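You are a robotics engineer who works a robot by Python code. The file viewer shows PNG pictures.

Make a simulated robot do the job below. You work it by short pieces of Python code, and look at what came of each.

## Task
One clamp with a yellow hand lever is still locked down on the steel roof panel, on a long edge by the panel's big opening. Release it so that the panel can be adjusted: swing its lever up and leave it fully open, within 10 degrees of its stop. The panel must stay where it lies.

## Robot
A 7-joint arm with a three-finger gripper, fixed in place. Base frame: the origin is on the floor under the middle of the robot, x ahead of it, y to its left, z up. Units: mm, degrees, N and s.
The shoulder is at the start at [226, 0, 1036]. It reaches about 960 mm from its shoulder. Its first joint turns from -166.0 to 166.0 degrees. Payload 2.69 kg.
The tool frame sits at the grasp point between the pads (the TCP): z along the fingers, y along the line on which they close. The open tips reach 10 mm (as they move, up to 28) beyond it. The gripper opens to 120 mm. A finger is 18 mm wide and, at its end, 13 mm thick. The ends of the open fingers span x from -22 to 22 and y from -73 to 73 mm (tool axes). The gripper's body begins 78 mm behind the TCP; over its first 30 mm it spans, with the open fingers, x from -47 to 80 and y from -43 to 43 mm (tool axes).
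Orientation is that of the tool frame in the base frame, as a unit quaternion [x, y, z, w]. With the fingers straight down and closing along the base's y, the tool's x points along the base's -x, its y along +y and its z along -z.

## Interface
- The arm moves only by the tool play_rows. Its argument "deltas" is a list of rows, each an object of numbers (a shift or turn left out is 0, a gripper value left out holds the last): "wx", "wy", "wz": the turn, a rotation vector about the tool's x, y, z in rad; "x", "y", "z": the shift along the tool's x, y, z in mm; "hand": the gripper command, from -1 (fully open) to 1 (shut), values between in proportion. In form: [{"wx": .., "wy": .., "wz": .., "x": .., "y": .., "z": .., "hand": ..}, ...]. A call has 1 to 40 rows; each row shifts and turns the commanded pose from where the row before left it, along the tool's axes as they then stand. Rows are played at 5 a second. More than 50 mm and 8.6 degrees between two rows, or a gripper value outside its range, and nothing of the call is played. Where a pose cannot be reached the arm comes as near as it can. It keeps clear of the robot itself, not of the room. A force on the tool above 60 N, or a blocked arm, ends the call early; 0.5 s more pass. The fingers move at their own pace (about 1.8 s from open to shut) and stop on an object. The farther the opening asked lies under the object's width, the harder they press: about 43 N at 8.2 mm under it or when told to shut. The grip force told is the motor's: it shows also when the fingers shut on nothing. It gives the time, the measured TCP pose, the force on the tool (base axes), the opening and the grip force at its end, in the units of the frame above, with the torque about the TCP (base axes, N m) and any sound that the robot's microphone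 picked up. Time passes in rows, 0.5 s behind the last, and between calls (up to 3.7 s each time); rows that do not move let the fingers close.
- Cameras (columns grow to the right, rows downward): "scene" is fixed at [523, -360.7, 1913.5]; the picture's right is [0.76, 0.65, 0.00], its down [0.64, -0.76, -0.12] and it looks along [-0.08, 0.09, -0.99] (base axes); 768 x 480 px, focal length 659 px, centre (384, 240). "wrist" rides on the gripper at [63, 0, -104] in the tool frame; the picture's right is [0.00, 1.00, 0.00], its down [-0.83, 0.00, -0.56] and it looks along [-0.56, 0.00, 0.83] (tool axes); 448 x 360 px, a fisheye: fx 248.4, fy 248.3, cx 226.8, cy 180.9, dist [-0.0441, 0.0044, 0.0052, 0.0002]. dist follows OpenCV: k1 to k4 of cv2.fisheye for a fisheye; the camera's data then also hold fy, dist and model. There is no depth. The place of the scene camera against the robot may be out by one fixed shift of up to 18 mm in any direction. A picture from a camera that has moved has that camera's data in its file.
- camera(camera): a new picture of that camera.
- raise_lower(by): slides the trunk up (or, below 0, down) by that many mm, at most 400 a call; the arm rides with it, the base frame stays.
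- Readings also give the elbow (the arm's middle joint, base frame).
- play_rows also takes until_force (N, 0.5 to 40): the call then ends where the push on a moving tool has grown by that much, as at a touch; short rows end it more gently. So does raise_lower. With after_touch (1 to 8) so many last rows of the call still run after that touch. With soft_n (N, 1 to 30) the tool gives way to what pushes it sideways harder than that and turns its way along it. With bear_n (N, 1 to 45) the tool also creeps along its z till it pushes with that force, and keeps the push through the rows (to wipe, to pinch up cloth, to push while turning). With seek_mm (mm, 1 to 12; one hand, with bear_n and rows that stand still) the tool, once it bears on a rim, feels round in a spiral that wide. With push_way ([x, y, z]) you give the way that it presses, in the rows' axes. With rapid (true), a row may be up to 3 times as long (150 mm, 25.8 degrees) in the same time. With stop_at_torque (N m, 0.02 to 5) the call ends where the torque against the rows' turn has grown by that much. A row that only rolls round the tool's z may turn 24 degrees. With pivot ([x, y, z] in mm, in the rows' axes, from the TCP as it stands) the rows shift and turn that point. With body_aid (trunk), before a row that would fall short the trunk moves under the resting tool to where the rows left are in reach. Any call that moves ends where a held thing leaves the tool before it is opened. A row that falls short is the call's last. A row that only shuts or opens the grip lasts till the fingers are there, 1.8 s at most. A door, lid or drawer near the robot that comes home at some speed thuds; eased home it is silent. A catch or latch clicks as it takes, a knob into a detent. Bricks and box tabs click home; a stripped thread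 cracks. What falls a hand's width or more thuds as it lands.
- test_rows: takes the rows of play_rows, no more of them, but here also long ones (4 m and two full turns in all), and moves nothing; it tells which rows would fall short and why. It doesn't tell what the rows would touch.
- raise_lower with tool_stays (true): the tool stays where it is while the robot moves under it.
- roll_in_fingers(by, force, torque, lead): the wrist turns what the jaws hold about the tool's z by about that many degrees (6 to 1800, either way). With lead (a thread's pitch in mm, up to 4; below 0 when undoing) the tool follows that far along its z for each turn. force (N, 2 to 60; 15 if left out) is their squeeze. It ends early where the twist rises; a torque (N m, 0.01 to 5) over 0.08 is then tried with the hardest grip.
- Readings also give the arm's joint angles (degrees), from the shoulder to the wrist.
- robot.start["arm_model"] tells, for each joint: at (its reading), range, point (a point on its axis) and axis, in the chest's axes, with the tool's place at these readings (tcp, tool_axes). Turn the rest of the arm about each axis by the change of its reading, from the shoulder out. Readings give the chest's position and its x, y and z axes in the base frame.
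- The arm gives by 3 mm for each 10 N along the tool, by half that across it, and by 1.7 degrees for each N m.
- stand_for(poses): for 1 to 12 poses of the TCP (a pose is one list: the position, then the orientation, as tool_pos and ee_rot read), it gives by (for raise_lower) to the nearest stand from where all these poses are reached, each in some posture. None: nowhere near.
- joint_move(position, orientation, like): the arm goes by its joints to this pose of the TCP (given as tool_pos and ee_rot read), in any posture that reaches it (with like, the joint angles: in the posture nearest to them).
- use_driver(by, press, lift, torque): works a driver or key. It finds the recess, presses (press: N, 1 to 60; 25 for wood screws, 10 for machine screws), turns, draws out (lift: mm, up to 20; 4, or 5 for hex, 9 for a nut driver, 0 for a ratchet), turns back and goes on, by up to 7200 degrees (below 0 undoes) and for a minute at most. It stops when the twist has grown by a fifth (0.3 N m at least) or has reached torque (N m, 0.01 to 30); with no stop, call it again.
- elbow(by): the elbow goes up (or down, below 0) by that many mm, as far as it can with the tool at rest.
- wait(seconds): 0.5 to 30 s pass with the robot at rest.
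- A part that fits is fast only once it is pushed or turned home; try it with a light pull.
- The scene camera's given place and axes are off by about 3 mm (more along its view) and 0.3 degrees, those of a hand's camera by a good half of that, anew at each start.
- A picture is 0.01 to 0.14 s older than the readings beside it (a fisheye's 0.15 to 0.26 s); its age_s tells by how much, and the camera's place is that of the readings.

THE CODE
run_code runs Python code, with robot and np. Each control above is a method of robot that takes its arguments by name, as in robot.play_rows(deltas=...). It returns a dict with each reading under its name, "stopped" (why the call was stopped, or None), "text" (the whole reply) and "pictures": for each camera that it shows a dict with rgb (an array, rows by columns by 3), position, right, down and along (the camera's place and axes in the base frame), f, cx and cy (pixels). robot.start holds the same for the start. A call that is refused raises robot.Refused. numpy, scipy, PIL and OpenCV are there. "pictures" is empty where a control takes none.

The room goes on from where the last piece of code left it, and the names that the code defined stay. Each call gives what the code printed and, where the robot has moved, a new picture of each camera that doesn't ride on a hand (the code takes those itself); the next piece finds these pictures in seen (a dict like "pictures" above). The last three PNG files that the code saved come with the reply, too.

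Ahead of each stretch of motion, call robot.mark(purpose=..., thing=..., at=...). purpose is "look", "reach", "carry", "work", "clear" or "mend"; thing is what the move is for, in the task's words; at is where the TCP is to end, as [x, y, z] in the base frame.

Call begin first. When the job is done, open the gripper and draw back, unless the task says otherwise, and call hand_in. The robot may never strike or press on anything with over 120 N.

Request:
begin()

```text
The code runs in /workdir/runs/start0.
time_s: 0.0
tool_pos: [122.6, -321.4, 1196.3]
ee_rot: [0.0, 1.0, -0.001, -0.003]
contact_force: [-0.1, -0.1, 1.1]
torque: [0.0, 0.0, -0.01]
width: 119.8
grip_force: 0.0
joint angles: [42.2, 123.8, 50.7, 99.3, 45.5, 115.2, 15.5]
elbow: [418.7, -214.6, 1256.2]
trunk travel left (down, up): [-613.0, 0.0]
chest position: [125.9, -0.2, 1035.6]
chest axes: [[1.0, -0.0002, 0.0], [0.0002, 1.0, 0.0], [0.0, 0.0, 1.0]]
at 0 s; pictures: scene
```

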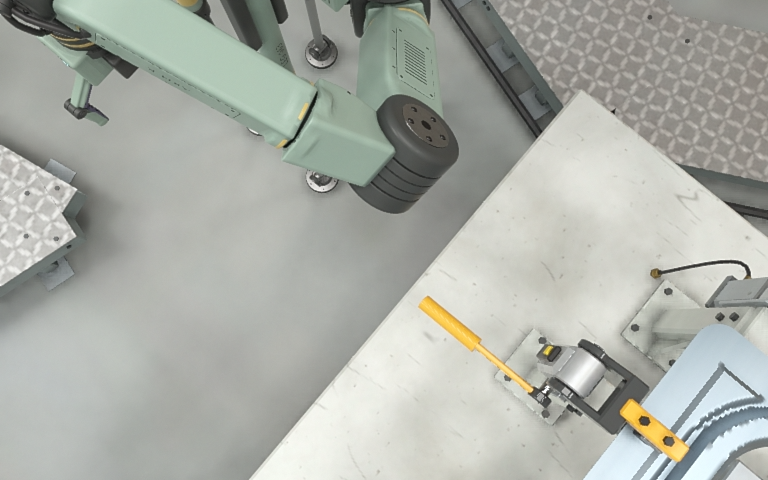

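```python
from PIL import Image
import json
s=robot.start
print(s.keys())
for k,v in s.items():
    if k not in('pictures','text'): print(k,v)
p=s['pictures']['scene']
print({k:v for k,v in p.items() if k!='rgb'})
im=Image.fromarray(p['rgb'])
im.crop((400,260,720,480)).resize((1440,990),Image.LANCZOS).save('a.png')
w=robot.camera(camera='wrist')
print(w['text'])
Image.fromarray(w['pictures']['wrist']['rgb']).resize((896,720),Image.LANCZOS).save('w.png')
```

```text
dict_keys(['stopped', 'text', 'time_s', 'tool_pos', 'ee_rot', 'contact_force', 'torque', 'width', 'grip_force', 'joint angles', 'elbow', 'trunk travel left (down, up)', 'chest position', 'chest axes', 'pictures', 'arm_model'])
stopped None
time_s 0.0
tool_pos [122.6, -321.4, 1196.3]
ee_rot [0.0, 1.0, -0.001, -0.003]
contact_force [-0.1, -0.1, 1.1]
torque [0.0, 0.0, -0.01]
width 119.8
grip_force 0.0
joint angles [42.2, 123.8, 50.7, 99.3, 45.5, 115.2, 15.5]
elbow [418.7, -214.6, 1256.2]
trunk travel left (down, up) [-613.0, 0.0]
chest position [125.9, -0.2, 1035.6]
chest axes [[1.0, -0.0002, 0.0], [0.0002, 1.0, 0.0], [0.0, 0.0, 1.0]]
arm_model {'at': [42.25, 123.76, 50.7, 99.29, 45.47, 115.16, 15.54], 'range': [[-164.0, 164.0], [-66.0, 124.0], [-147.0, 147.0], [2.0, 147.0], [-164.0, 164.0], [-115.0, 115.0], [-172.0, 172.0]], 'point': [[100.0, 0.0, 100.0], [100.0, 0.0, 0.0], [166.5, -60.4, 60.0], [294.0, -213.1, 218.6], [210.8, -262.3, 290.5], [-2.2, -321.5, 395.8], [-2.5, -321.6, 325.8]], 'axis': [[0.0, 0.0, -1.0], [-0.6723, -0.7403, 0.0], [0.6154, -0.559, 0.5557], [-0.1075, -0.758, -0.6434], [-0.8699, -0.2416, 0.43], [0.2678, -0.9635, 0.0003], [-0.0051, -0.0017, -1.0]], 'slides': [False, False, False, False, False, False, False], 'tcp': [-3.4, -321.9, 160.4], 'tool_axes': [[-1.0, 0.0001, 0.0051], [0.0001, 1.0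, -0.0017], [-0.0051, -0.0017, -1.0]]}
{'position': array([ 523. , -360.7, 1913.5]), 'right': array([0.762 , 0.6476, 0.    ]), 'down': array([ 0.643 , -0.7566, -0.1188]), 'along': array([-0.0769,  0.0905, -0.9929]), 'f': 659.4, 'cx': 384.0, 'cy': 240.0, 'age_s': 0.11}
taken
at 0 s; pictures: a.png, w.png
```

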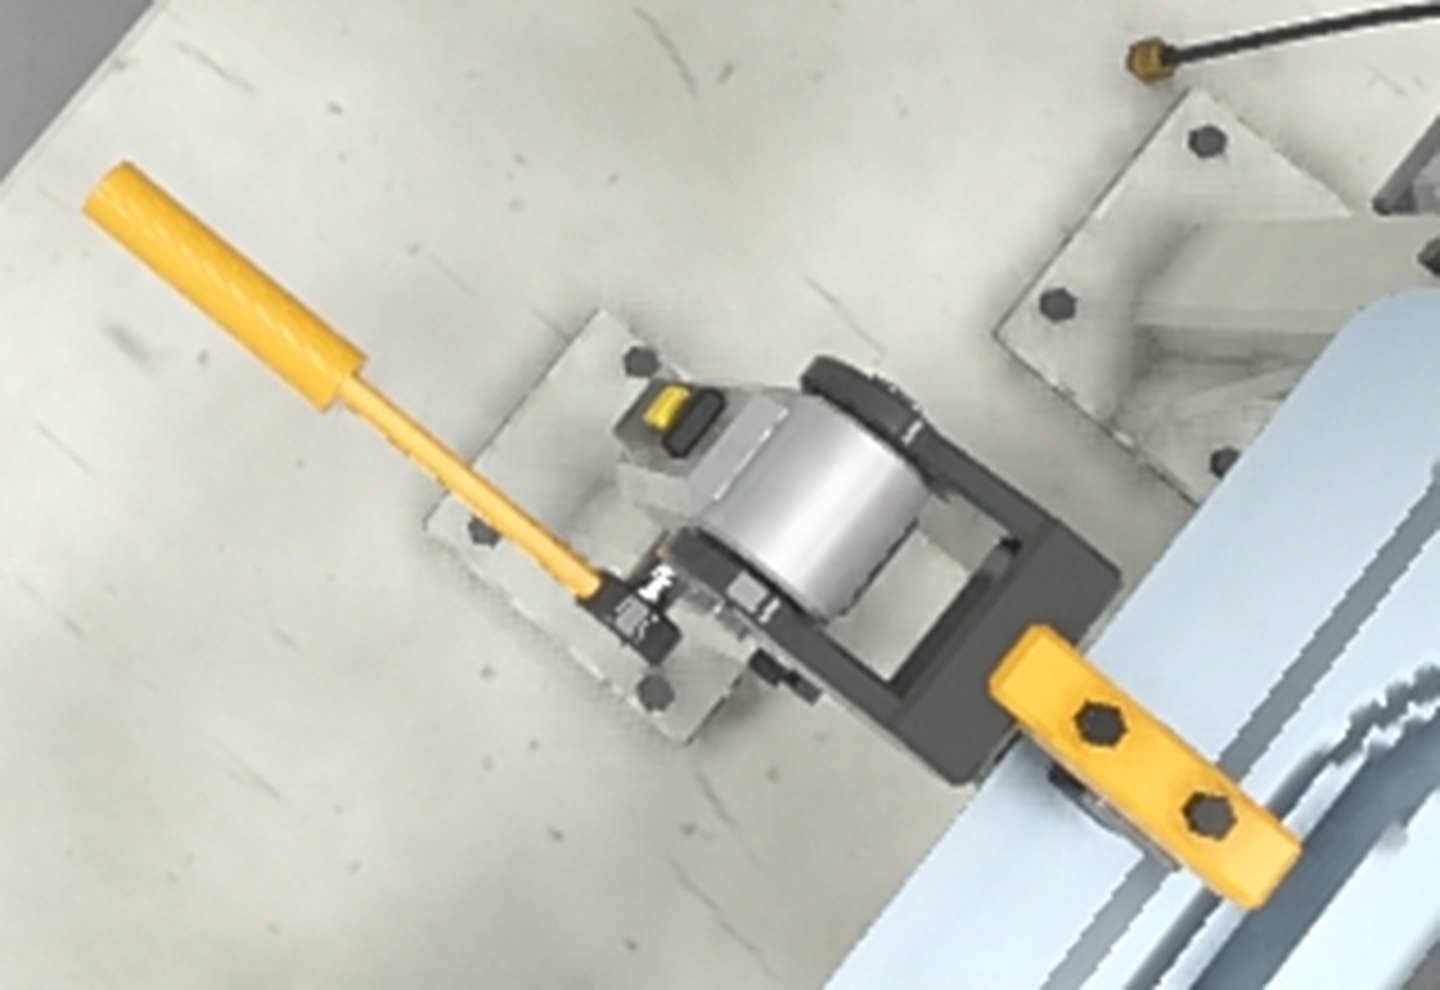

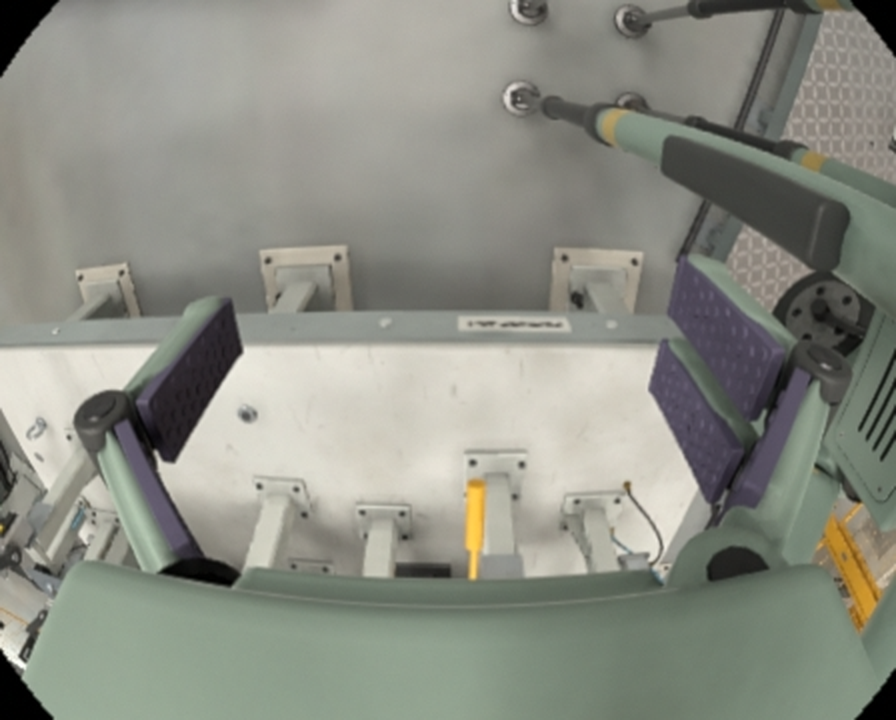

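```python
import cv2
from scipy.spatial.transform import Rotation as Rot
pw=w['pictures']['wrist']
print({k:v for k,v in pw.items() if k!='rgb'})
def ray(p,u,v):
    if 'dist' in p and p.get('dist') is not None:
        K=np.array([[p['f'],0,p['cx']],[0,p.get('fy',p['f']),p['cy']],[0,0,1.]])
        x,y=cv2.fisheye.undistortPoints(np.array([[[u,v]]],float),K,np.array(p['dist'],float).reshape(4,1))[0,0]
    else:
        x=(u-p['cx'])/p['f'];y=(v-p['cy'])/p['f']
    d=np.array(p['right'])*x+np.array(p['down'])*y+np.array(p['along'])
    return np.array(p['position'],float),d/np.linalg.norm(d)
def proj(p,X):
    X=np.array(X,float)-np.array(p['position'])
    c=np.array([X@np.array(p['right']),X@np.array(p['down']),X@np.array(p['along'])])
    if 'dist' in p and p.get('dist') is not None:
        r=np.hypot(c[0],c[1]);th=np.arctan2(r,c[2]);k=p['dist']
        td=th*(1+k[0]*th**2+k[1]*th**4+k[2]*th**6+k[3]*th**8)
        return np.array([p['cx']+p['f']*td*c[0]/r,p['cy']+p.get('fy',p['f'])*td*c[1]/r])
    return np.array([p['cx']+p['f']*c[0]/c[2],p['cy']+p['f']*c[1]/c[2]])
def tri(*rs):
    A=np.zeros((3,3));b=np.zeros(3)
    for o,d in rs:
        M=np.eye(3)-np.outer(d,d);A+=M;b+=M@o
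    X=np.linalg.solve(A,b)
    return X,[round(float(np.linalg.norm(np.cross(X-o,d))),1) for o,d in rs]
def atz(r,z):
    o,d=r;return o+d*(z-o[2])/d[2]
Image.fromarray(pw['rgb']).crop((200,200,340,300)).resize((1400,1000),Image.BICUBIC).save('w.png')
ps=p
print(tri(ray(ps,423.5,301),ray(pw,237.5,241)))
print(tri(ray(ps,476,345),ray(pw,237,274)))
print(tri(ray(ps,655,273),ray(pw,313,242.5)))
print(tri(ray(ps,542,340),ray(pw,260,231)))
print(tri(ray(ps,507.5,377.5),ray(pw,236,231)))
```

```text
{'position': array([  58.5, -322.6, 1299.8]), 'right': array([-0.0037,  1.    , -0.0016]), 'down': array([0.8337, 0.0039, 0.5521]), 'along': array([ 5.521e-01,  7.000e-04, -8.338e-01]), 'f': 248.4, 'cx': 226.8, 'cy': 180.9, 'fy': 248.3, 'dist': array([-0.0441,  0.0044,  0.0052,  0.0002]), 'model': 'fisheye', 'age_s': 0.168}
(array([ 553.03040382, -295.17602605,  845.15603392]), [2.4, 2.4])
(array([ 657.30624399, -295.38532792,  882.36445651]), [3.8, 3.8])
(array([884.51135969,  73.60168158, 565.57449959]), [4.0, 4.0])
(array([ 793.21155818, -184.39946536,  568.61573084]), [2.1, 2.1])
(array([ 786.07628899, -286.40664663,  574.32223949]), [3.2, 3.2])
at 0 s; pictures: w.png
```

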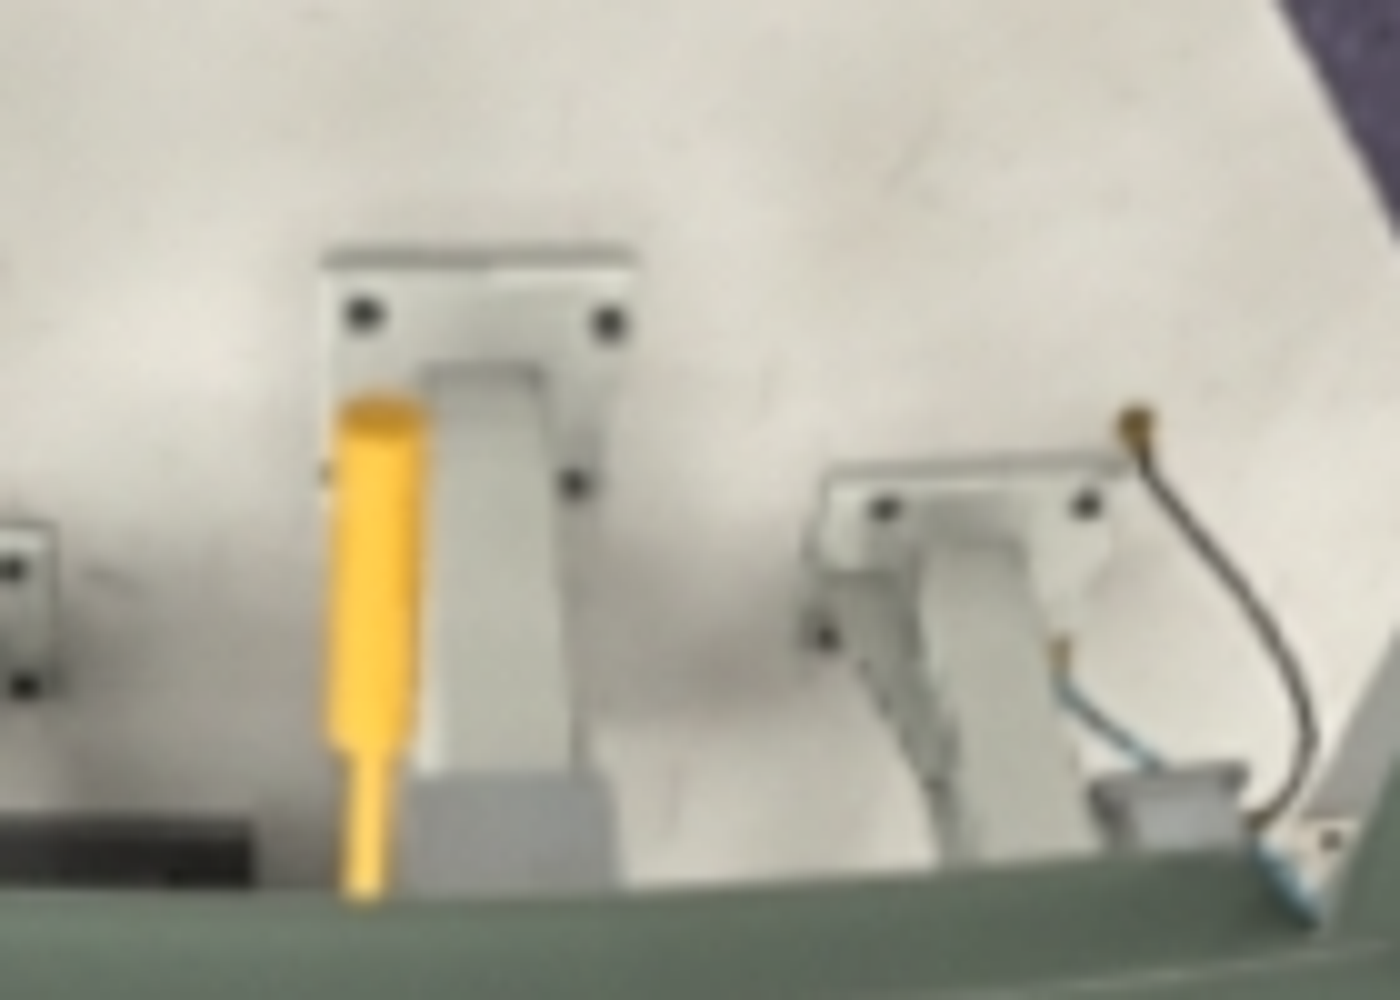

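```python
def aty(r,y):
    o,d=r;return o+d*(y-o[1])/d[1]
A=np.array([553,-295.2,845.2]);B=np.array([657.3,-295.4,882.4])
u=(B-A)/np.linalg.norm(B-A);print(u,np.degrees(np.arcsin(u[2])))
for t in range(200,280,10):
    print(t,A+u*t,proj(ps,A+u*t))
print('table edge',[atz(ray(ps,*q),560).round() for q in [(249,479),(420,277),(580,90),(767,238)]])
for z in (900,950,1000):
    print(z,'finger',[atz(ray(ps,*q),z).round() for q in [(621,411),(632,399),(689,448),(678,461)]])
    print(z,'fork',[atz(ray(ps,*q),z).round() for q in [(547,384),(581,340),(649,389),(613,434)]])
Image.fromarray(pw['rgb']).crop((0,190,120,350)).resize((840,1120),Image.BICUBIC).save('w.png')
im.crop((510,320,640,440)).resize((1300,1200),Image.BICUBIC).save('a.png')
am=s['arm_model']
P0=np.array(am['point']);AX=np.array(am['axis']);AX/=np.linalg.norm(AX,axis=1)[:,None];Q0=np.array(am['at']);RG=np.array(am['range'])
T0=np.array(am['tcp']);R0=np.array(am['tool_axes']).T
def fk(q,chest=np.array([125.9,-0.2,1035.6])):
    R=np.eye(3);t=np.zeros(3);pts=[]
    for i in range(7):
        pts.append(R@P0[i]+t+chest)
        Ri=Rot.from_rotvec(AX[i]*np.radians(q[i]-Q0[i])).as_matrix()
        t=R@(P0[i]-Ri@P0[i])+t;R=R@Ri
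    return R@T0+t+chest,R@R0,np.array(pts)
print(fk(Q0))
print(fk(np.zeros(7)))
```

```text
[ 0.94188331 -0.0018061   0.33593537] 19.62942731930941
200 [ 741.37666155 -295.56122083  912.38707392] [523.90563217 380.89664966]
210 [ 750.79549463 -295.57928187  915.74642762] [529.31204062 385.30055597]
220 [ 760.21432771 -295.59734291  919.10578131] [534.76349152 389.74115257]
230 [ 769.63316079 -295.61540395  922.46513501] [540.2605501 394.2188999]
240 [ 779.05199386 -295.63346499  925.8244887 ] [545.80379112 398.73426612]
250 [ 788.47082694 -295.65152603  929.1838424 ] [551.39379902 403.28772732]
260 [ 797.88966002 -295.66958708  932.54319609] [557.03116815 407.87976762]
270 [ 807.3084931  -295.68764812  935.90254979] [562.71650296 412.5108794 ]
table edge [array([ 523., -774.,  560.]), array([ 524., -248.,  560.]), array([528., 277., 560.]), array([1019.,  279.,  560.])]
900 finger [array([ 883., -235.,  900.]), array([ 885., -210.,  900.]), array([ 994., -212.,  900.]), array([ 992., -237.,  900.])]
900 fork [array([ 774., -276.,  900.]), array([ 772., -191.,  900.]), array([ 895., -182.,  900.]), array([ 895., -269.,  900.])]
950 finger [array([ 865., -241.,  950.]), array([ 867., -218.,  950.]), array([ 970., -219.,  950.]), array([ 969., -243.,  950.])]
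950 fork [array([ 761., -280.,  950.]), array([ 760., -199.,  950.]), array([ 877., -191.,  950.]), array([ 876., -274.,  950.])]
1000 finger [array([ 848., -247., 1000.]), array([ 849., -225., 1000.]), array([ 947., -226., 1000.]), array([ 946., -250., 1000.])]
1000 fork [array([ 749., -284., 1000.]), array([ 747., -208., 1000.]), array([ 859., -200., 1000.]), array([ 858., -278., 1000.])]
(array([ 122.5, -322.1, 1196. ]), array([[-1.0e+00,  1.0e-04, -5.1e-03],
       [ 1.0e-04,  1.0e+00, -1.7e-03],
       [ 5.1e-03, -1.7e-03, -1.0e+00]]), array([[ 2.2590e+02, -2.0000e-01,  1.1356e+03],
       [ 2.2590e+02, -2.0000e-01,  1.0356e+03],
       [ 2.9240e+02, -6.0600e+01,  1.0956e+03],
       [ 4.1990e+02, -2.1330e+02,  1.2542e+03],
       [ 3.3670e+02, -2.6250e+02,  1.3261e+03],
       [ 1.2370e+02, -3.2170e+02,  1.4314e+03],
       [ 1.2340e+02, -3.2180e+02,  1.3614e+03]]))
(array([225.7686759 ,  -0.29044549,  80.16335766]), array([[-1.00001299e+00, -1.57275208e-04, -1.20425751e-04],
       [-1.65938512e-04,  1.00000144e+00, -7.10142117e-05],
       [ 1.20607358e-04, -7.04843559e-05, -1.00001444e+00]]), array([[ 2.25900000e+02, -2.00000000e-01,  1.13560000e+03],
       [ 2.25900000e+02, -2.00000000e-01,  1.03560000e+03],
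       [ 2.25859415e+02, -2.06174144e-01,  9.27570336e+02],
       [ 2.61143549e+02, -2.15909742e-01,  6.75612939e+02],
       [ 2.25828844e+02, -2.04350755e-01,  5.60437588e+02],
       [ 2.25793473e+02, -2.57944396e-01,  3.15566753e+02],
       [ 2.25845049e+02, -2.59865215e-01,  2.45566058e+02]]))
at 0 s; pictures: w.png, a.png
```

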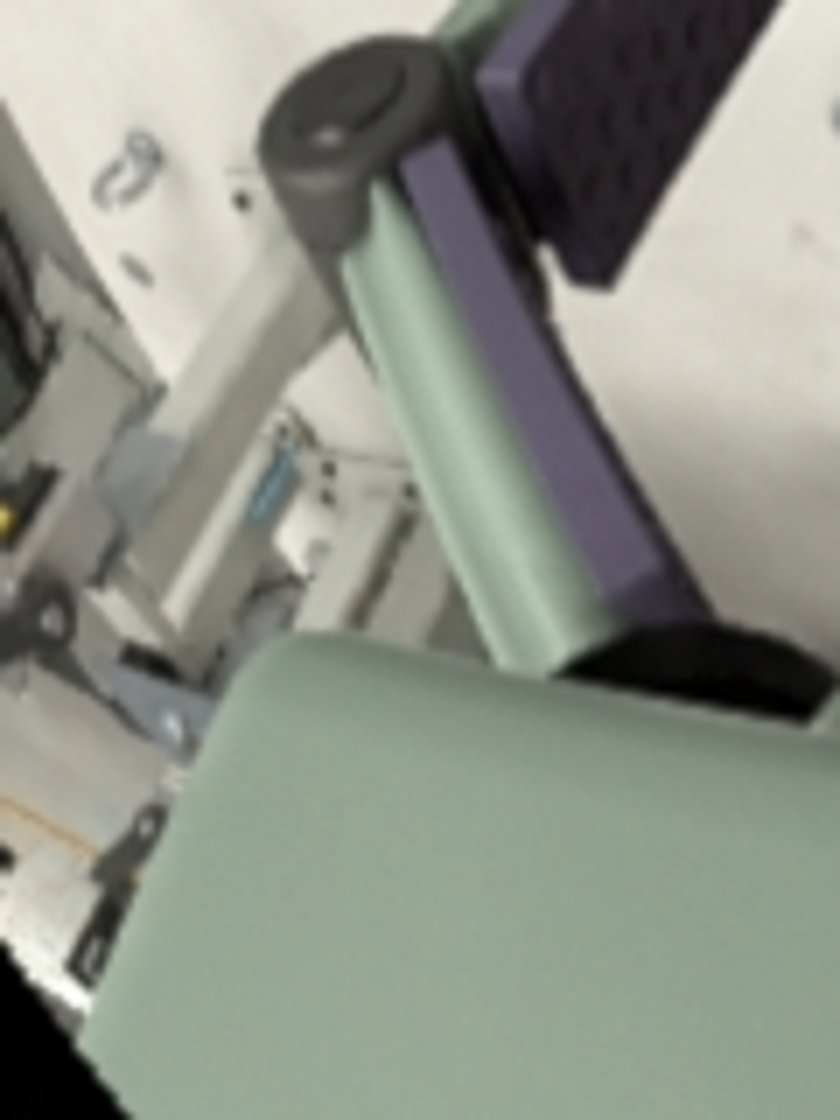

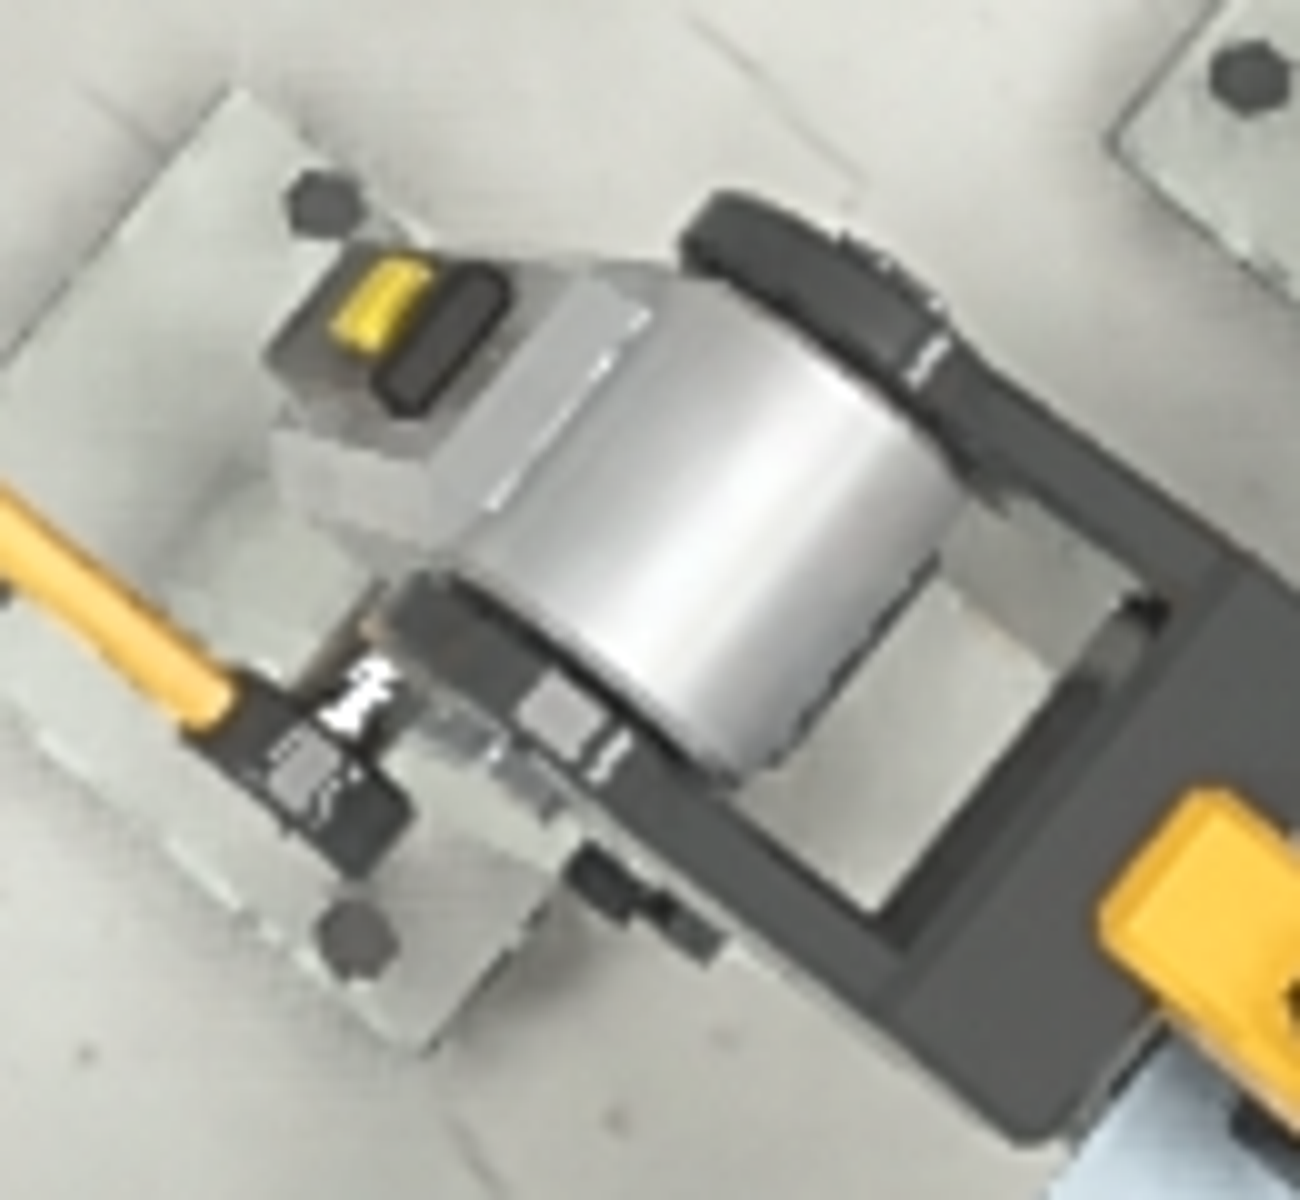

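```python
from scipy.spatial.transform import Slerp
def Rp(pitch):
    # tool z at that pitch (deg above +x), tool y = +y
    a=np.radians(pitch);z=np.array([np.cos(a),0,np.sin(a)]);y=np.array([0,1.,0]);return np.column_stack([np.cross(y,z),y,z])
def rows_from(P,R,poses,hand=None):
    rows=[]
    for i,(p_,R_) in enumerate(poses):
        d=R.T@(p_-P);wv=Rot.from_matrix(R.T@R_).as_rotvec()
        r=dict(x=float(d[0]),y=float(d[1]),z=float(d[2]),wx=float(wv[0]),wy=float(wv[1]),wz=float(wv[2]))
        if hand is not None:
            h=hand[i] if hasattr(hand,'__len__') else hand
            if h is not None:r['hand']=float(h)
        rows.append(r);P,R=p_,R_
    return rows
def pose_of(r): return np.array(r['tool_pos'],float),Rot.from_quat(r['ee_rot']).as_matrix()
def interp(P,R,P1,R1,n):
    sl=Slerp([0,1],Rot.from_matrix([R,R1]))
    return [(P+(P1-P)*t,sl(t).as_matrix()) for t in np.linspace(0,1,n+1)[1:]]
H=np.array([772,-295.3,923.])
def lever(th): a=np.radians(th);return np.array([-np.cos(a),0,np.sin(a)])
def grasp(th,delta,tilt,r=195,H=H):
    a=-lever(th)
    R=Rot.from_rotvec(a*np.radians(tilt)).as_matrix()@Rp(-th+delta)
    return H+lever(th)*r,R
for t in (-15,15): print(t,grasp(110,70,t)[1][:,2])
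Pc,Rc=pose_of(s)
for d0,tilt in [(0,0),(20,15),(20,-15),(35,15),(35,-15)]:
    G=grasp(-20,d0,tilt)
    poses=interp(Pc,Rc,np.array([330,-310,1010.]),Rp(-35),4)+interp(np.array([330,-310,1010.]),Rp(-35),G[0]-np.array([90,0,5]),G[1],5)+[G]
    ths=np.arange(-10,131,10)
    for th in ths:
        poses.append(grasp(th,max(d0,th-50),tilt))
    r=robot.test_rows(deltas=rows_from(Pc,Rc,poses))
    print(d0,tilt,r['text'])
```

```text
-15 [ 0.73595619  0.24321035 -0.63183638]
15 [ 0.73595619 -0.24321035 -0.63183638]
0 0 would fall short: row 1, 2, 3, 4, 5, 6, 7, 8, 9, 10, 11, 12, 13 (row 1: joint 2, 6 at its end (1 is at the shoulder); short by 56.0 mm and 12.0 degrees; another posture of the arm reaches the last pose; with body_aid the robot looks for a place from which the rows are in reach)
20 15 would fall short: row 1, 2, 3, 4, 5, 6, 7, 8, 9, 10, 11, 12, 13, 14, 15, 16 (row 1: joint 2, 6 at its end (1 is at the shoulder); short by 56.0 mm and 12.0 degrees; another posture of the arm reaches the last pose; with body_aid the robot looks for a place from which the rows are in reach)
20 -15 would fall short: row 1, 2, 3, 4, 5, 6, 7, 8, 9, 10, 11, 12, 13, 14, 15, 16 (row 1: joint 2, 6 at its end (1 is at the shoulder); short by 56.0 mm and 12.0 degrees; another posture of the arm reaches the last pose; with body_aid the robot looks for a place from which the rows are in reach)
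35 15 would fall short: row 1, 2, 3, 4, 5, 6, 7, 8, 9, 10, 11, 12, 13, 14, 15, 16, 17 (row 1: joint 2, 6 at its end (1 is at the shoulder); short by 56.0 mm and 12.0 degrees; another posture of the arm reaches the last pose; with body_aid the robot looks for a place from which the rows are in reach)
35 -15 would fall short: row 1, 2, 3, 4, 5, 6, 7, 8, 9, 10, 11, 12, 13, 14, 15, 16, 17, 18 (row 1: joint 2, 6 at its end (1 is at the shoulder); short by 56.0 mm and 12.0 degrees; another posture of the arm reaches the last pose; with body_aid the robot looks for a place from which the rows are in reach)
at 0 s; pictures: scene
```

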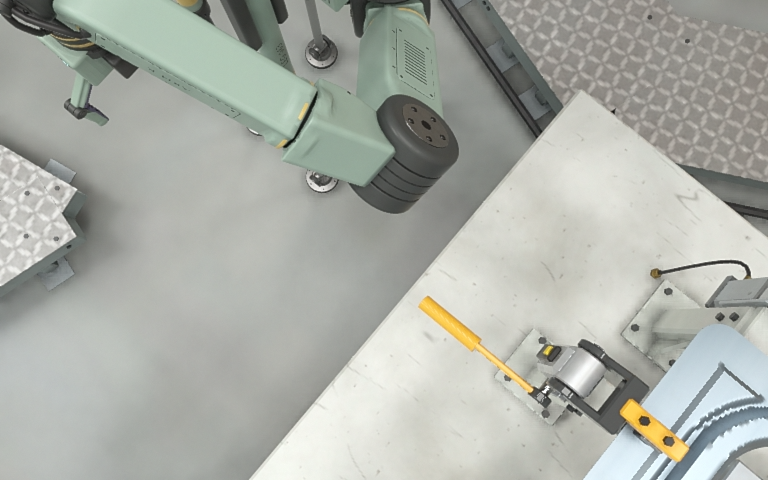

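```python
from scipy.optimize import least_squares
CH=np.array([125.9,-0.2,1035.6])
def ik(P,R,q0,chest=CH,wreg=0.02,qref=None):
    qref=q0 if qref is None else qref
    def f(q):
        p_,R_,_=fk(q,chest)
        return np.r_[p_-P,Rot.from_matrix(R.T@R_).as_rotvec()*300,(q-qref)*wreg]
    r=least_squares(f,np.clip(q0,RG[:,0]+.01,RG[:,1]-.01),bounds=(RG[:,0],RG[:,1]),max_nfev=60)
    return r.x,np.linalg.norm(r.fun[:6])
rng=np.random.default_rng(0)
np.set_printoptions(suppress=True,precision=1,linewidth=160)
def sols(P,R,n=40):
    out=[]
    for i in range(n):
        q0=rng.uniform(RG[:,0],RG[:,1])
        q,e=ik(P,R,q0,wreg=0.001)
        if e<1: out.append(q)
    return out
for th,d in [(-20,0),(-20,25),(110,60)]:
    G=grasp(th,d,-15)
    print('th',th,d)
    for q in sorted(sols(*G),key=lambda q:q[0]):
        pts=fk(q)[2];print(q,'elb',pts[3],'wr',pts[5])
```

```text
th -20 0
[-152.8   10.7 -147.   120.6  -74.3   53.4   87.5] elb [183.7  -0.1 676.4] wr [ 367.5 -295.3  775.9]
[-78.5  10.7 147.  120.6 -83.1  66.   90.4] elb [252.3  32.9 676.4] wr [ 367.5 -295.3  775.9]
[-68.9  12.1 139.  120.6 -84.6  68.4  90.7] elb [265.4  37.7 678. ] wr [ 367.5 -295.3  775.9]
[-64.3  13.1 135.3 120.7  94.6 -69.8 -89.2] elb [273.1  40.4 679.3] wr [ 367.5 -295.2  775.8]
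[-45.3 -65.8  58.1 120.6  47.   32.   -9.5] elb [  21.6 -249.2  871. ] wr [ 367.6 -295.3  775.8]
[-43.2  21.1 120.7 120.6 -91.2  79.8  91.1] elb [328.8  54.7 693.2] wr [ 367.5 -295.3  775.9]
[ -39.3  -56.8   61.2  120.7 -154.3  -25.7 -172. ] elb [  19.5 -208.9  824.2] wr [ 367.5 -295.2  775.9]
[-35.7 -51.4  62.6 120.6   9.6  23.9  21.9] elb [  24.1 -184.   798.3] wr [ 367.6 -295.3  775.8]
[-35.   27.2 117.2 120.6 -95.1  86.7  90.7] elb [366.7  60.  707.9] wr [ 367.5 -295.3  775.9]
[-34.   28.1 116.9 120.7  84.3 -87.8 -89.4] elb [372.5  60.6 710.6] wr [ 367.5 -295.2  775.8]
[-27.9 -40.2  64.3 120.6 -24.9  25.6  51.8] elb [  46.  -131.5  750.6] wr [ 367.5 -295.3  775.8]
[ -27.3   35.2  115.7  120.6 -100.3   95.6   89.5] elb [413.8  60.9 732.6] wr [ 367.5 -295.3  775.9]
[ -15.   -26.1   62.4  120.7  125.5  -35.8 -104.4] elb [ 95.4 -67.6 705. ] wr [ 367.5 -295.2  775.8]
[-14.9 -25.9  62.3 120.6 -54.7  36.   75.7] elb [ 96.  -67.  704.7] wr [ 367.5 -295.3  775.8]
[ -2.4 -18.1  55.9 120.7 114.7 -43.8 -97.2] elb [134.1 -33.4 687.3] wr [ 367.5 -295.2  775.8]
[ 28.8 -10.5  31.6 120.6 -74.5  53.8  87.6] elb [185.4   0.9 676.2] wr [ 367.5 -295.3  775.9]
[ 38.3  -9.6  23.4 120.6 -75.9  55.6  88.2] elb [195.    6.3 675.3] wr [ 367.5 -295.3  775.9]
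[ 95.3 -10.  -27.6 120.7  97.7 -64.7 -89.8] elb [245.1  30.1 675.7] wr [ 367.5 -295.2  775.8]
[105.1 -11.1 -36.  120.6 -83.6  66.9  90.5] elb [256.8  34.5 676.9] wr [ 367.5 -295.3  775.9]
[105.3 -11.2 -36.2 120.7  96.3 -66.9 -89.5] elb [257.1  34.8 676.9] wr [ 367.5 -295.2  775.8]
[106.8 -11.4 -37.5 120.7  96.1 -67.3 -89.4] elb [259.1  35.5 677.2] wr [ 367.5 -295.2  775.8]
[ 110.8   94.  -139.2  120.7  -97.2  -65.6  150.2] elb [ 119.3 -345.8 1034.2] wr [ 367.5 -295.3  775.9]
[ 140.7   56.8 -118.8  120.7 -154.3  -25.7 -172. ] elb [  19.5 -208.9  824.2] wr [ 367.5 -295.2  775.9]
[ 142.1   54.7 -118.2  120.7 -160.2  -24.8 -167. ] elb [  20.8 -199.4  814.1] wr [ 367.5 -295.2  775.9]
[ 142.9   53.5 -117.9  120.7 -164.   -24.4 -163.7] elb [  21.8 -193.6  808. ] wr [ 367.5 -295.2  775.9]
[ 142.9   53.5 -117.9  120.7 -164.   -24.4 -163.7] elb [  21.8 -193.6  808. ] wr [ 367.5 -295.2  775.9]
[ 152.2   40.  -115.7  120.6  -25.4   25.7   52.3] elb [  46.5 -130.6  749.9] wr [ 367.5 -295.3  775.8]
[ 153.    38.9 -115.7  120.6  -28.2   26.2   54.6] elb [  49.4 -125.7  745.9] wr [ 367.5 -295.3  775.8]
th -20 25
[-164.     4.5 -139.8  102.   137.5  -65.7 -121.8] elb [218.6 -21.7 674.6] wr [ 421.1 -321.   693.1]
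[-164.     4.4 -139.8  101.9  -42.5   65.7   58.2] elb [218.7 -21.8 674.6] wr [ 421.1 -321.1  693.1]
[-156.2    4.  -147.   101.9  -43.4   66.2   58.8] elb [222.2 -19.5 674.4] wr [ 421.1 -321.1  693.1]
[ -63.1  -66.    53.9  101.9 -130.3  -70.5  167.4] elb [ 106.4 -298.9  870.2] wr [ 421.1 -321.   693.1]
[-61.  -63.3  55.7 101.9  46.3  68.1 -10.3] elb [ 100.  -288.   856.3] wr [ 421.1 -321.   693. ]
[ -59.2  -60.9   57.2  101.9 -137.   -66.   172. ] elb [  95.  -277.5  843.7] wr [ 421.1 -321.   693.1]
[-58.6 -60.   57.7 101.9  41.8  65.3  -7.2] elb [  93.7 -273.9  839.5] wr [ 421.1 -321.   693. ]
[-48.  -44.4  65.6 101.9  18.8  56.3  10.3] elb [  88.2 -201.4  768.4] wr [ 421.1 -321.   693. ]
[-42.5 -35.9  68.9 101.9   5.   54.4  21.2] elb [ 100.1 -160.2  736.6] wr [ 421.1 -321.1  693. ]
[ -38.8   14.3  109.5  102.   119.9  -79.2 -110.5] elb [307.   22.2 683.8] wr [ 421.1 -321.   693.1]
[-36.8 -27.6  71.2 101.9  -8.5  54.7  32.1] elb [ 120.4 -120.9  711.4] wr [ 421.1 -321.1  693. ]
[-26.4 -16.1  71.4 101.9 -26.   58.3  45.9] elb [161.  -69.7 686.6] wr [ 421.1 -321.1  693.1]
[ -24.3   29.8  109.3  102.   106.2  -94.2 -104.1] elb [393.2  38.9 717.3] wr [ 421.1 -321.   693.1]
[-17.8 -10.8  67.6 101.9 -33.5  61.1  51.6] elb [184.4 -47.8 679.5] wr [ 421.1 -321.1  693.1]
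[-14.7  -9.5  65.7 101.9 -35.2  61.9  52.9] elb [190.4 -42.8 678.2] wr [ 421.1 -321.1  693.1]
[ -6.8  -7.3  59.9 101.9 -38.3  63.4  55.2] elb [201.8 -33.9 676.3] wr [ 421.1 -321.1  693.1]
[  51.7   -3.4    6.6  101.9  134.5  -67.5 -119.7] elb [231.2 -13.6 674.2] wr [ 421.1 -321.   693.1]
[ 52.7  -3.3   5.7 101.9 -45.5  67.6  60.3] elb [231.6 -13.5 674.2] wr [ 421.1 -321.1  693.1]
[ 74.2  -3.4 -14.7 101.9 -46.9  68.5  61.3] elb [237.9  -9.7 674.2] wr [ 421.1 -321.1  693.1]
[ 84.9  -3.7 -24.8 101.9 -47.7  69.   61.8] elb [241.4  -7.6 674.3] wr [ 421.1 -321.1  693.1]
[ 97.7  -4.2 -36.8 101.9 -48.7  69.8  62.5] elb [246.6  -4.7 674.5] wr [ 421.1 -321.1  693.1]
[ 104.4   79.5 -137.1  101.9 -113.5  -85.8  157.7] elb [ 162.3 -344.5  944.8] wr [ 421.1 -321.   693.1]
[ 108.8   75.3 -133.2  101.9 -118.7  -80.4  160.3] elb [ 140.3 -332.4  921. ] wr [ 421.1 -321.   693.1]
[ 110.6   73.3 -131.5  101.9 -121.1  -78.1  161.7] elb [ 131.4 -325.9  909.8] wr [ 421.1 -321.   693.1]
[ 126.5   52.8 -118.2  101.9   31.5   60.3    0.4] elb [  86.4 -240.9  804.4] wr [ 421.1 -321.   693. ]
[127.4  -8.  -62.4 101.9 -53.7  73.6  65.7] elb [271.4   7.9 676.9] wr [ 421.1 -321.1  693.1]
[ 130.    47.5 -115.7  101.9   23.5   57.5    6.5] elb [  86.3 -215.8  780.9] wr [ 421.1 -321.   693. ]
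[130.6  -9.  -64.7 101.9 -54.7  74.4  66.4] elb [277.   10.4 677.7] wr [ 421.1 -321.1  693.1]
[ 132.8   43.1 -113.8  101.9   16.7   55.9   11.9] elb [  89.3 -195.1  763.2] wr [ 421.1 -321.   693. ]
[ 133.1   42.7 -113.6  102.  -164.   -55.8 -167.5] elb [  89.7 -192.9  761.5] wr [ 421.1 -321.   693.1]
[143.8 -16.1 -71.4 101.9 -61.8  80.9  70.5] elb [317.6  25.5 686.6] wr [ 421.1 -321.1  693.1]
[ 163.3   10.3 -113.   102.   145.9  -61.4 -127.9] elb [186.5 -45.9 679. ] wr [ 421.1 -321.   693.1]
th 110 60
[ -1.3 118.9  90.8  68.8 -76.2 -96.9 -75.8] elb [ 542.   -28.4 1209.2] wr [ 693.9 -348.  1284.2]
[ -1.3 118.3  89.9  68.8 104.7  97.5 104.4] elb [ 543.5  -28.4 1206.3] wr [ 694.  -348.1 1284.2]
[ -0.8 124.   98.5  68.8  96.3  91.9 103.3] elb [ 527.7  -31.  1232.6] wr [ 694.  -348.1 1284.2]
[ -0.8 124.   98.5  68.8  96.3  91.9 103.3] elb [ 527.7  -31.  1232.6] wr [ 694.  -348.1 1284.2]
[  0.8 106.   72.3  68.8 124.3 108.9 109.7] elb [ 568.6  -38.7 1144.9] wr [ 694.  -348.1 1284.2]
[  2.4 101.9  66.3  68.8 131.7 112.3 112.6] elb [ 573.6  -47.2 1123.4] wr [ 694.  -348.1 1284.2]
[   4.1   98.5   61.    68.8  -41.6 -115.   -64.5] elb [ 576.3  -56.3 1105.4] wr [ 693.9 -348.  1284.2]
[  38.8   78.8   -3.5   68.8 -138.5  115.   159.5] elb [ 507.8 -224.  1000. ] wr [ 694.  -348.  1284.3]
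[  38.8   78.7   -3.6   68.8   41.6 -115.   -20.4] elb [ 507.7 -224.1  999.8] wr [ 693.9 -348.  1284.2]
[  38.8   78.7   -3.6   68.8   41.6 -115.   -20.4] elb [ 507.7 -224.1  999.8] wr [ 693.9 -348.  1284.2]
[  40.4   78.9   -6.1   68.8   44.3 -113.9  -19.2] elb [ 502.5 -230.6 1000.5] wr [ 693.9 -348.  1284.2]
[  47.3   80.3  -17.6   68.8   56.3 -108.6  -14.4] elb [ 478.1 -258.  1008.1] wr [ 693.9 -348.  1284.2]
[ 57.6  85.4 -35.5  68.8  74.1 -98.3  -9.5] elb [ 437.  -293.9 1035.3] wr [ 693.9 -348.  1284.2]
[ 66.3  94.1 -53.7  68.8  92.3 -86.1  -8.1] elb [ 395.6 -316.2 1081.9] wr [ 693.9 -348.  1284.2]
[ 66.3  94.1 -53.8  68.8  92.3 -86.   -8.1] elb [ 395.5 -316.3 1082.1] wr [ 693.9 -348.  1284.2]
[ 74.4 121.3 -94.3  68.8 -40.8  60.5 159.2] elb [ 343.  -288.3 1220.3] wr [ 694.  -348.  1284.3]
at 0 s; pictures: none, as the robot has not moved
```

```python
def follow(poses,q):
    out=[]
    for P,R in poses:
        q,e=ik(P,R,q,wreg=0.05);out.append((q,e))
    return out
for d0,tilt,qs in [(15,-15,[105,85,-135,110,70,70,-25]),(15,-15,[120,65,-125,110,45,50,-10])]:
    print(d0,tilt)
    ths=np.arange(-20,131,10)
    poses=[grasp(th,max(d0,th-50),tilt) for th in ths]
    for th,(q,e) in zip(ths,follow(poses,np.array(qs,float))):
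        pts=fk(q)[2];print(th,q,round(e,1),pts[3],pts[5])
Ppre=np.array([450,-310,900.]);Rpre=Rp(5)
for qs in ([110,100,-140,130,90,60,-30],[130,70,-120,130,60,30,-10],[-40,-60,60,130,50,30,-10],[-30,30,115,130,-95,80,90]):
    q,e=ik(Ppre,Rpre,np.array(qs,float),wreg=0.05);print('goal',q,e)
    for t in np.linspace(0,1,9):
        P,R,pts=fk(Q0+(q-Q0)*t);print('  ',P,R[:,2].round(2),pts[3],pts[5])
```

```text
15 -15
-20 [ 109.7   83.1 -136.8  109.8   69.6   74.7  -24. ] 0.0 [ 129.2 -341.8  966.5] [ 395.2 -311.   723.2]
-10 [ 113.9   94.3 -135.7  120.4   76.1   65.8  -23.8] 0.0 [ 102.5 -340.2 1037.5] [ 366.3 -311.   791.7]
0 [ 117.   106.5 -132.1  128.6   83.7   57.6  -21.4] 0.0 [  89.3 -325.6 1114.9] [ 349.6 -311.   864.1]
10 [ 119.5  119.6 -126.3  133.9   90.8   50.   -15.4] 0.0 [  91.5 -295.7 1195.2] [ 345.8 -311.   938.4]
20 [ 127.2  124.  -111.4  135.6   90.8   32.8   -4.7] 0.0 [  67.2 -263.5 1226.2] [ 355.  -311.  1012.1]
30 [131.3 124.  -96.3 133.6  74.1  14.2  21.7] 0.2 [  53.7 -249.1 1233.6] [ 376.8 -311.  1083.1]
40 [126.  104.  -77.1 128.  109.7 -26.7 -13.6] 0.1 [  49.5 -301.5 1130. ] [ 410.6 -310.9 1149.4]
50 [118.9 111.2 -73.6 119.6 116.8 -38.3 -12.2] 0.0 [  95.2 -307.3 1175.1] [ 455.4 -311.  1208.7]
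60 [109.8 117.6 -73.9 108.8 122.4 -50.1 -12.2] 0.0 [ 151.3 -307.5 1211.1] [ 509.8 -311.  1259.3]
70 [101.1 120.1 -76.3  98.8 125.5 -57.7 -13.2] 0.0 [ 200.5 -308.2 1223.6] [ 556.5 -316.1 1287.5]
80 [ 94.2 119.5 -78.3  91.3 126.8 -60.3 -14.3] 0.0 [ 237.5 -311.7 1219. ] [ 590.8 -325.7 1296.1]
90 [ 87.3 118.4 -80.6  83.7 127.6 -62.4 -15. ] 0.0 [ 275.2 -312.1 1212. ] [ 625.8 -334.4 1298.3]
100 [ 80.7 116.9 -83.   76.1 127.9 -64.  -15.6] 0.0 [ 312.2 -309.3 1202.4] [ 660.6 -341.9 1294.3]
110 [ 74.4 115.  -85.2  68.9 127.8 -65.  -15.9] 0.0 [ 347.2 -303.6 1190.6] [ 693.9 -348.  1284.2]
120 [ 68.6 112.9 -87.2  62.  127.5 -65.5 -16.1] 0.0 [ 379.3 -295.7 1177. ] [ 724.7 -352.5 1268.4]
130 [ 63.6 110.5 -89.   55.9 127.  -65.2 -16.2] 0.0 [ 407.3 -286.4 1162.1] [ 752.1 -355.3 1247.6]
15 -15
-20 [ 125.9   64.6 -124.2  109.8   46.1   54.2   -9.9] 0.0 [  63.8 -274.   863.5] [ 395.2 -311.   723.2]
-10 [ 130.7   73.2 -121.8  120.4   51.5   41.6   -9.2] 0.0 [  27.5 -277.1  913.9] [ 366.3 -311.1  791.7]
0 [ 133.8   81.4 -116.   128.6   58.1   29.    -7.1] 0.0 [   4.2 -277.4  966.2] [ 349.6 -311.1  864.1]
10 [ 135.    89.5 -107.5  133.9   65.3   17.1   -3. ] 0.0 [  -4.7 -278.6 1022. ] [ 345.8 -311.1  938.4]
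20 [133.9 101.3 -99.1 135.6  71.7   9.5   5.2] 0.0 [   5.6 -279.6 1100.7] [ 355.  -311.1 1012.1]
30 [131.5 122.9 -95.7 133.6  72.2  13.1  23.2] 0.1 [  50.6 -251.4 1227.9] [ 376.8 -311.  1083.2]
40 [125.9 103.3 -76.8 128.  109.  -27.3 -13.1] 0.1 [  49.7 -302.8 1126.4] [ 410.6 -310.9 1149.4]
50 [118.7 110.6 -73.4 119.6 116.1 -38.8 -11.8] 0.0 [  95.5 -308.8 1172. ] [ 455.4 -311.  1208.7]
60 [109.6 117.1 -73.6 108.8 121.8 -50.6 -11.8] 0.0 [ 151.6 -309.1 1208.5] [ 509.8 -311.  1259.3]
70 [100.9 119.7 -75.9  98.8 124.9 -58.1 -12.8] 0.0 [ 200.9 -309.6 1221.2] [ 556.5 -316.1 1287.5]
80 [ 94.1 119.1 -77.9  91.3 126.2 -60.6 -14. ] 0.0 [ 238.  -312.9 1216.9] [ 590.8 -325.7 1296.1]
90 [ 87.3 118.  -80.2  83.7 127.  -62.7 -14.7] 0.0 [ 275.6 -313.1 1210.1] [ 625.8 -334.4 1298.3]
100 [ 80.6 116.6 -82.5  76.1 127.3 -64.2 -15.3] 0.0 [ 312.6 -310.1 1200.7] [ 660.6 -341.9 1294.3]
110 [ 74.4 114.7 -84.7  68.9 127.2 -65.3 -15.7] 0.0 [ 347.6 -304.3 1189.1] [ 693.9 -348.  1284.2]
120 [ 68.6 112.6 -86.7  62.  126.9 -65.7 -16. ] 0.0 [ 379.6 -296.2 1175.7] [ 724.7 -352.5 1268.4]
130 [ 63.6 110.2 -88.5  55.9 126.4 -65.4 -16. ] 0.0 [ 407.6 -286.8 1160.9] [ 752.1 -355.3 1247.6]
goal [ 126.1  121.8 -147.   133.9   74.5   66.5    0.7] 0.03969271725860782
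   [ 122.5 -322.1 1196. ] [-0. -0. -1.] [ 419.9 -213.3 1254.2] [ 123.7 -321.7 1431.4]
   [  39.6 -210.8 1290.1] [-0.4 -0.2 -0.9] [ 384.8 -234.5 1260.8] [ 126.8 -154.7 1501.5]
   [  48.   -67.4 1370.8] [-0.8 -0.2 -0.6] [ 352.2 -252.  1262.5] [ 228.7  -24.9 1515.6]
   [ 151.4   52.9 1416.6] [-1.   0.1 -0.2] [ 319.3 -269.  1258.9] [ 378.4   19.4 1469. ]
   [ 316.6   99.7 1409.9] [-0.8  0.6  0.2] [ 281.6 -286.  1250.2] [ 508.4  -30.7 1369.6]
   [ 481.7   50.5 1342.6] [-0.3  0.8  0.5] [ 235.5 -299.9 1237.8] [ 561.7 -143.5 1236. ]
   [ 579.8  -75.  1220.1] [0.3 0.8 0.5] [ 179.7 -305.6 1223.8] [ 514.3 -262.2 1093.3]
   [ 568.1 -219.2 1062.4] [0.8 0.5 0.4] [ 116.7 -297.4 1210.5] [ 382.8 -329.1  967.4]
   [ 450. -310.  900.] [ 1.  -0.   0.1] [  52.1 -271.6 1200. ] [ 215.5 -310.   879.5]
goal [ 147.5  102.9 -126.8  133.9   53.9   41.8   15.3] 0.04292190339229946
   [ 122.5 -322.1 1196. ] [-0. -0. -1.] [ 419.9 -213.3 1254.2] [ 123.7 -321.7 1431.4]
   [  23.1 -207.5 1279.2] [-0.4 -0.1 -0.9] [ 377.9 -250.2 1248.3] [ 120.1 -177.7 1491.7]
   [  28.4  -60.9 1360.2] [-0.8  0.1 -0.6] [ 331.7 -280.4 1238.4] [ 209.3  -75.2 1510.1]
   [ 138.6   50.6 1413.7] [-0.8  0.5 -0.3] [ 279.9 -304.5 1223.5] [ 339.2  -54.3 1478. ]
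   [ 308.8   74.8 1417.2] [-0.6  0.8  0.1] [ 220.4 -320.5 1203.6] [ 446.9 -114.7 1396.6]
   [ 467.7    0.6 1357.5] [-0.1  0.9  0.3] [ 152.7 -324.  1179.3] [ 485.2 -219.8 1276.5]
   [ 552.2 -133.7 1236.7] [0.5 0.8 0.4] [  79.3 -309.8 1151.9] [ 440.7 -314.8 1135.7]
   [ 537.7 -259.1 1073.6] [0.9 0.4 0.3] [   6.1 -273.8 1123.2] [ 335.8 -352.1  996.3]
   [ 450. -310.  900.] [ 1.  -0.   0.1] [ -58.9 -215.1 1095.3] [ 215.5 -310.   879.5]
goal [-12.9 -66.   69.7 133.8 -26.1  29.7  87.4] 0.2572343059693855
   [ 122.5 -322.1 1196. ] [-0. -0. -1.] [ 419.9 -213.3 1254.2] [ 123.7 -321.7 1431.4]
   [ 150.3 -333.9 1127.6] [-0.5  0.3 -0.8] [ 495.7 -226.2 1119.2] [ 258.9 -409.4 1322.3]
   [ 169.3 -329.9 1098. ] [-0.8  0.5 -0.4] [ 523.7 -194.7  969.9] [ 360.7 -437.5 1182.8]
   [ 202.3 -328.7 1097.7] [-0.9  0.4  0.2] [ 491.5 -137.3  831.8] [ 411.3 -421.1 1041.3]
   [ 261.6 -331.9 1099.9] [-0.6  0.2  0.8] [401.2 -77.8 728.8] [ 408.6 -382.8  923.2]
   [ 338.1 -331.8 1079.4] [-0.1  0.1  1. ] [269.7 -37.8 678.5] [ 365.2 -344.   845.9]
   [ 406.7 -323.8 1028.2] [ 0.4 -0.   0.9] [125.  -30.7 689.6] [ 303.5 -318.5  816.7]
   [ 445.1 -313.2  959.7] [ 0.8 -0.   0.5] [ -1.6 -57.  760.1] [ 247.5 -309.3  831.8]
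   [ 450.  -310.   899.9] [1.  0.  0.1] [ -82.4 -104.9  878.1] [ 215.5 -310.1  879.3]
goal [-24.5   7.8 119.6 133.9 -87.9  95.2 130.6] 0.04034706268553883
   [ 122.5 -322.1 1196. ] [-0. -0. -1.] [ 419.9 -213.3 1254.2] [ 123.7 -321.7 1431.4]
   [ 173.6 -299.4 1124.3] [-0.2  0.5 -0.9] [ 486.1 -211.7 1171.3] [ 224.7 -407.2 1327.3]
   [ 208.6 -262.9 1093. ] [-0.5  0.8 -0.5] [ 534.4 -184.1 1078.7] [ 313.6 -441.5 1204.7]
   [ 244.  -236.7 1092.8] [-0.5  0.8  0.1] [ 555.9 -138.5  982.9] [ 371.5 -434.2 1079.9]
   [ 295.4 -229.1 1099.4] [-0.4  0.7  0.6] [546.  -85.9 890.6] [ 388.9 -402.   969.9]
   [ 362.1 -235.2 1086.1] [-0.   0.5  0.8] [505.  -38.2 808.7] [ 367.8 -363.2  888.6]
   [ 425.4 -248.6 1039. ] [0.5 0.3 0.8] [438.2  -6.  742.8] [ 320.2 -332.2  845.7]
   [ 459.5 -270.9  966.8] [0.8 0.2 0.5] [355.1   2.8 697.7] [ 263.7 -315.3  843.9]
   [ 450. -310.  900.] [ 1.  -0.   0.1] [267.4 -15.1 676.6] [ 215.5 -310.   879.5]
at 0 s; pictures: none, as the robot has not moved
```

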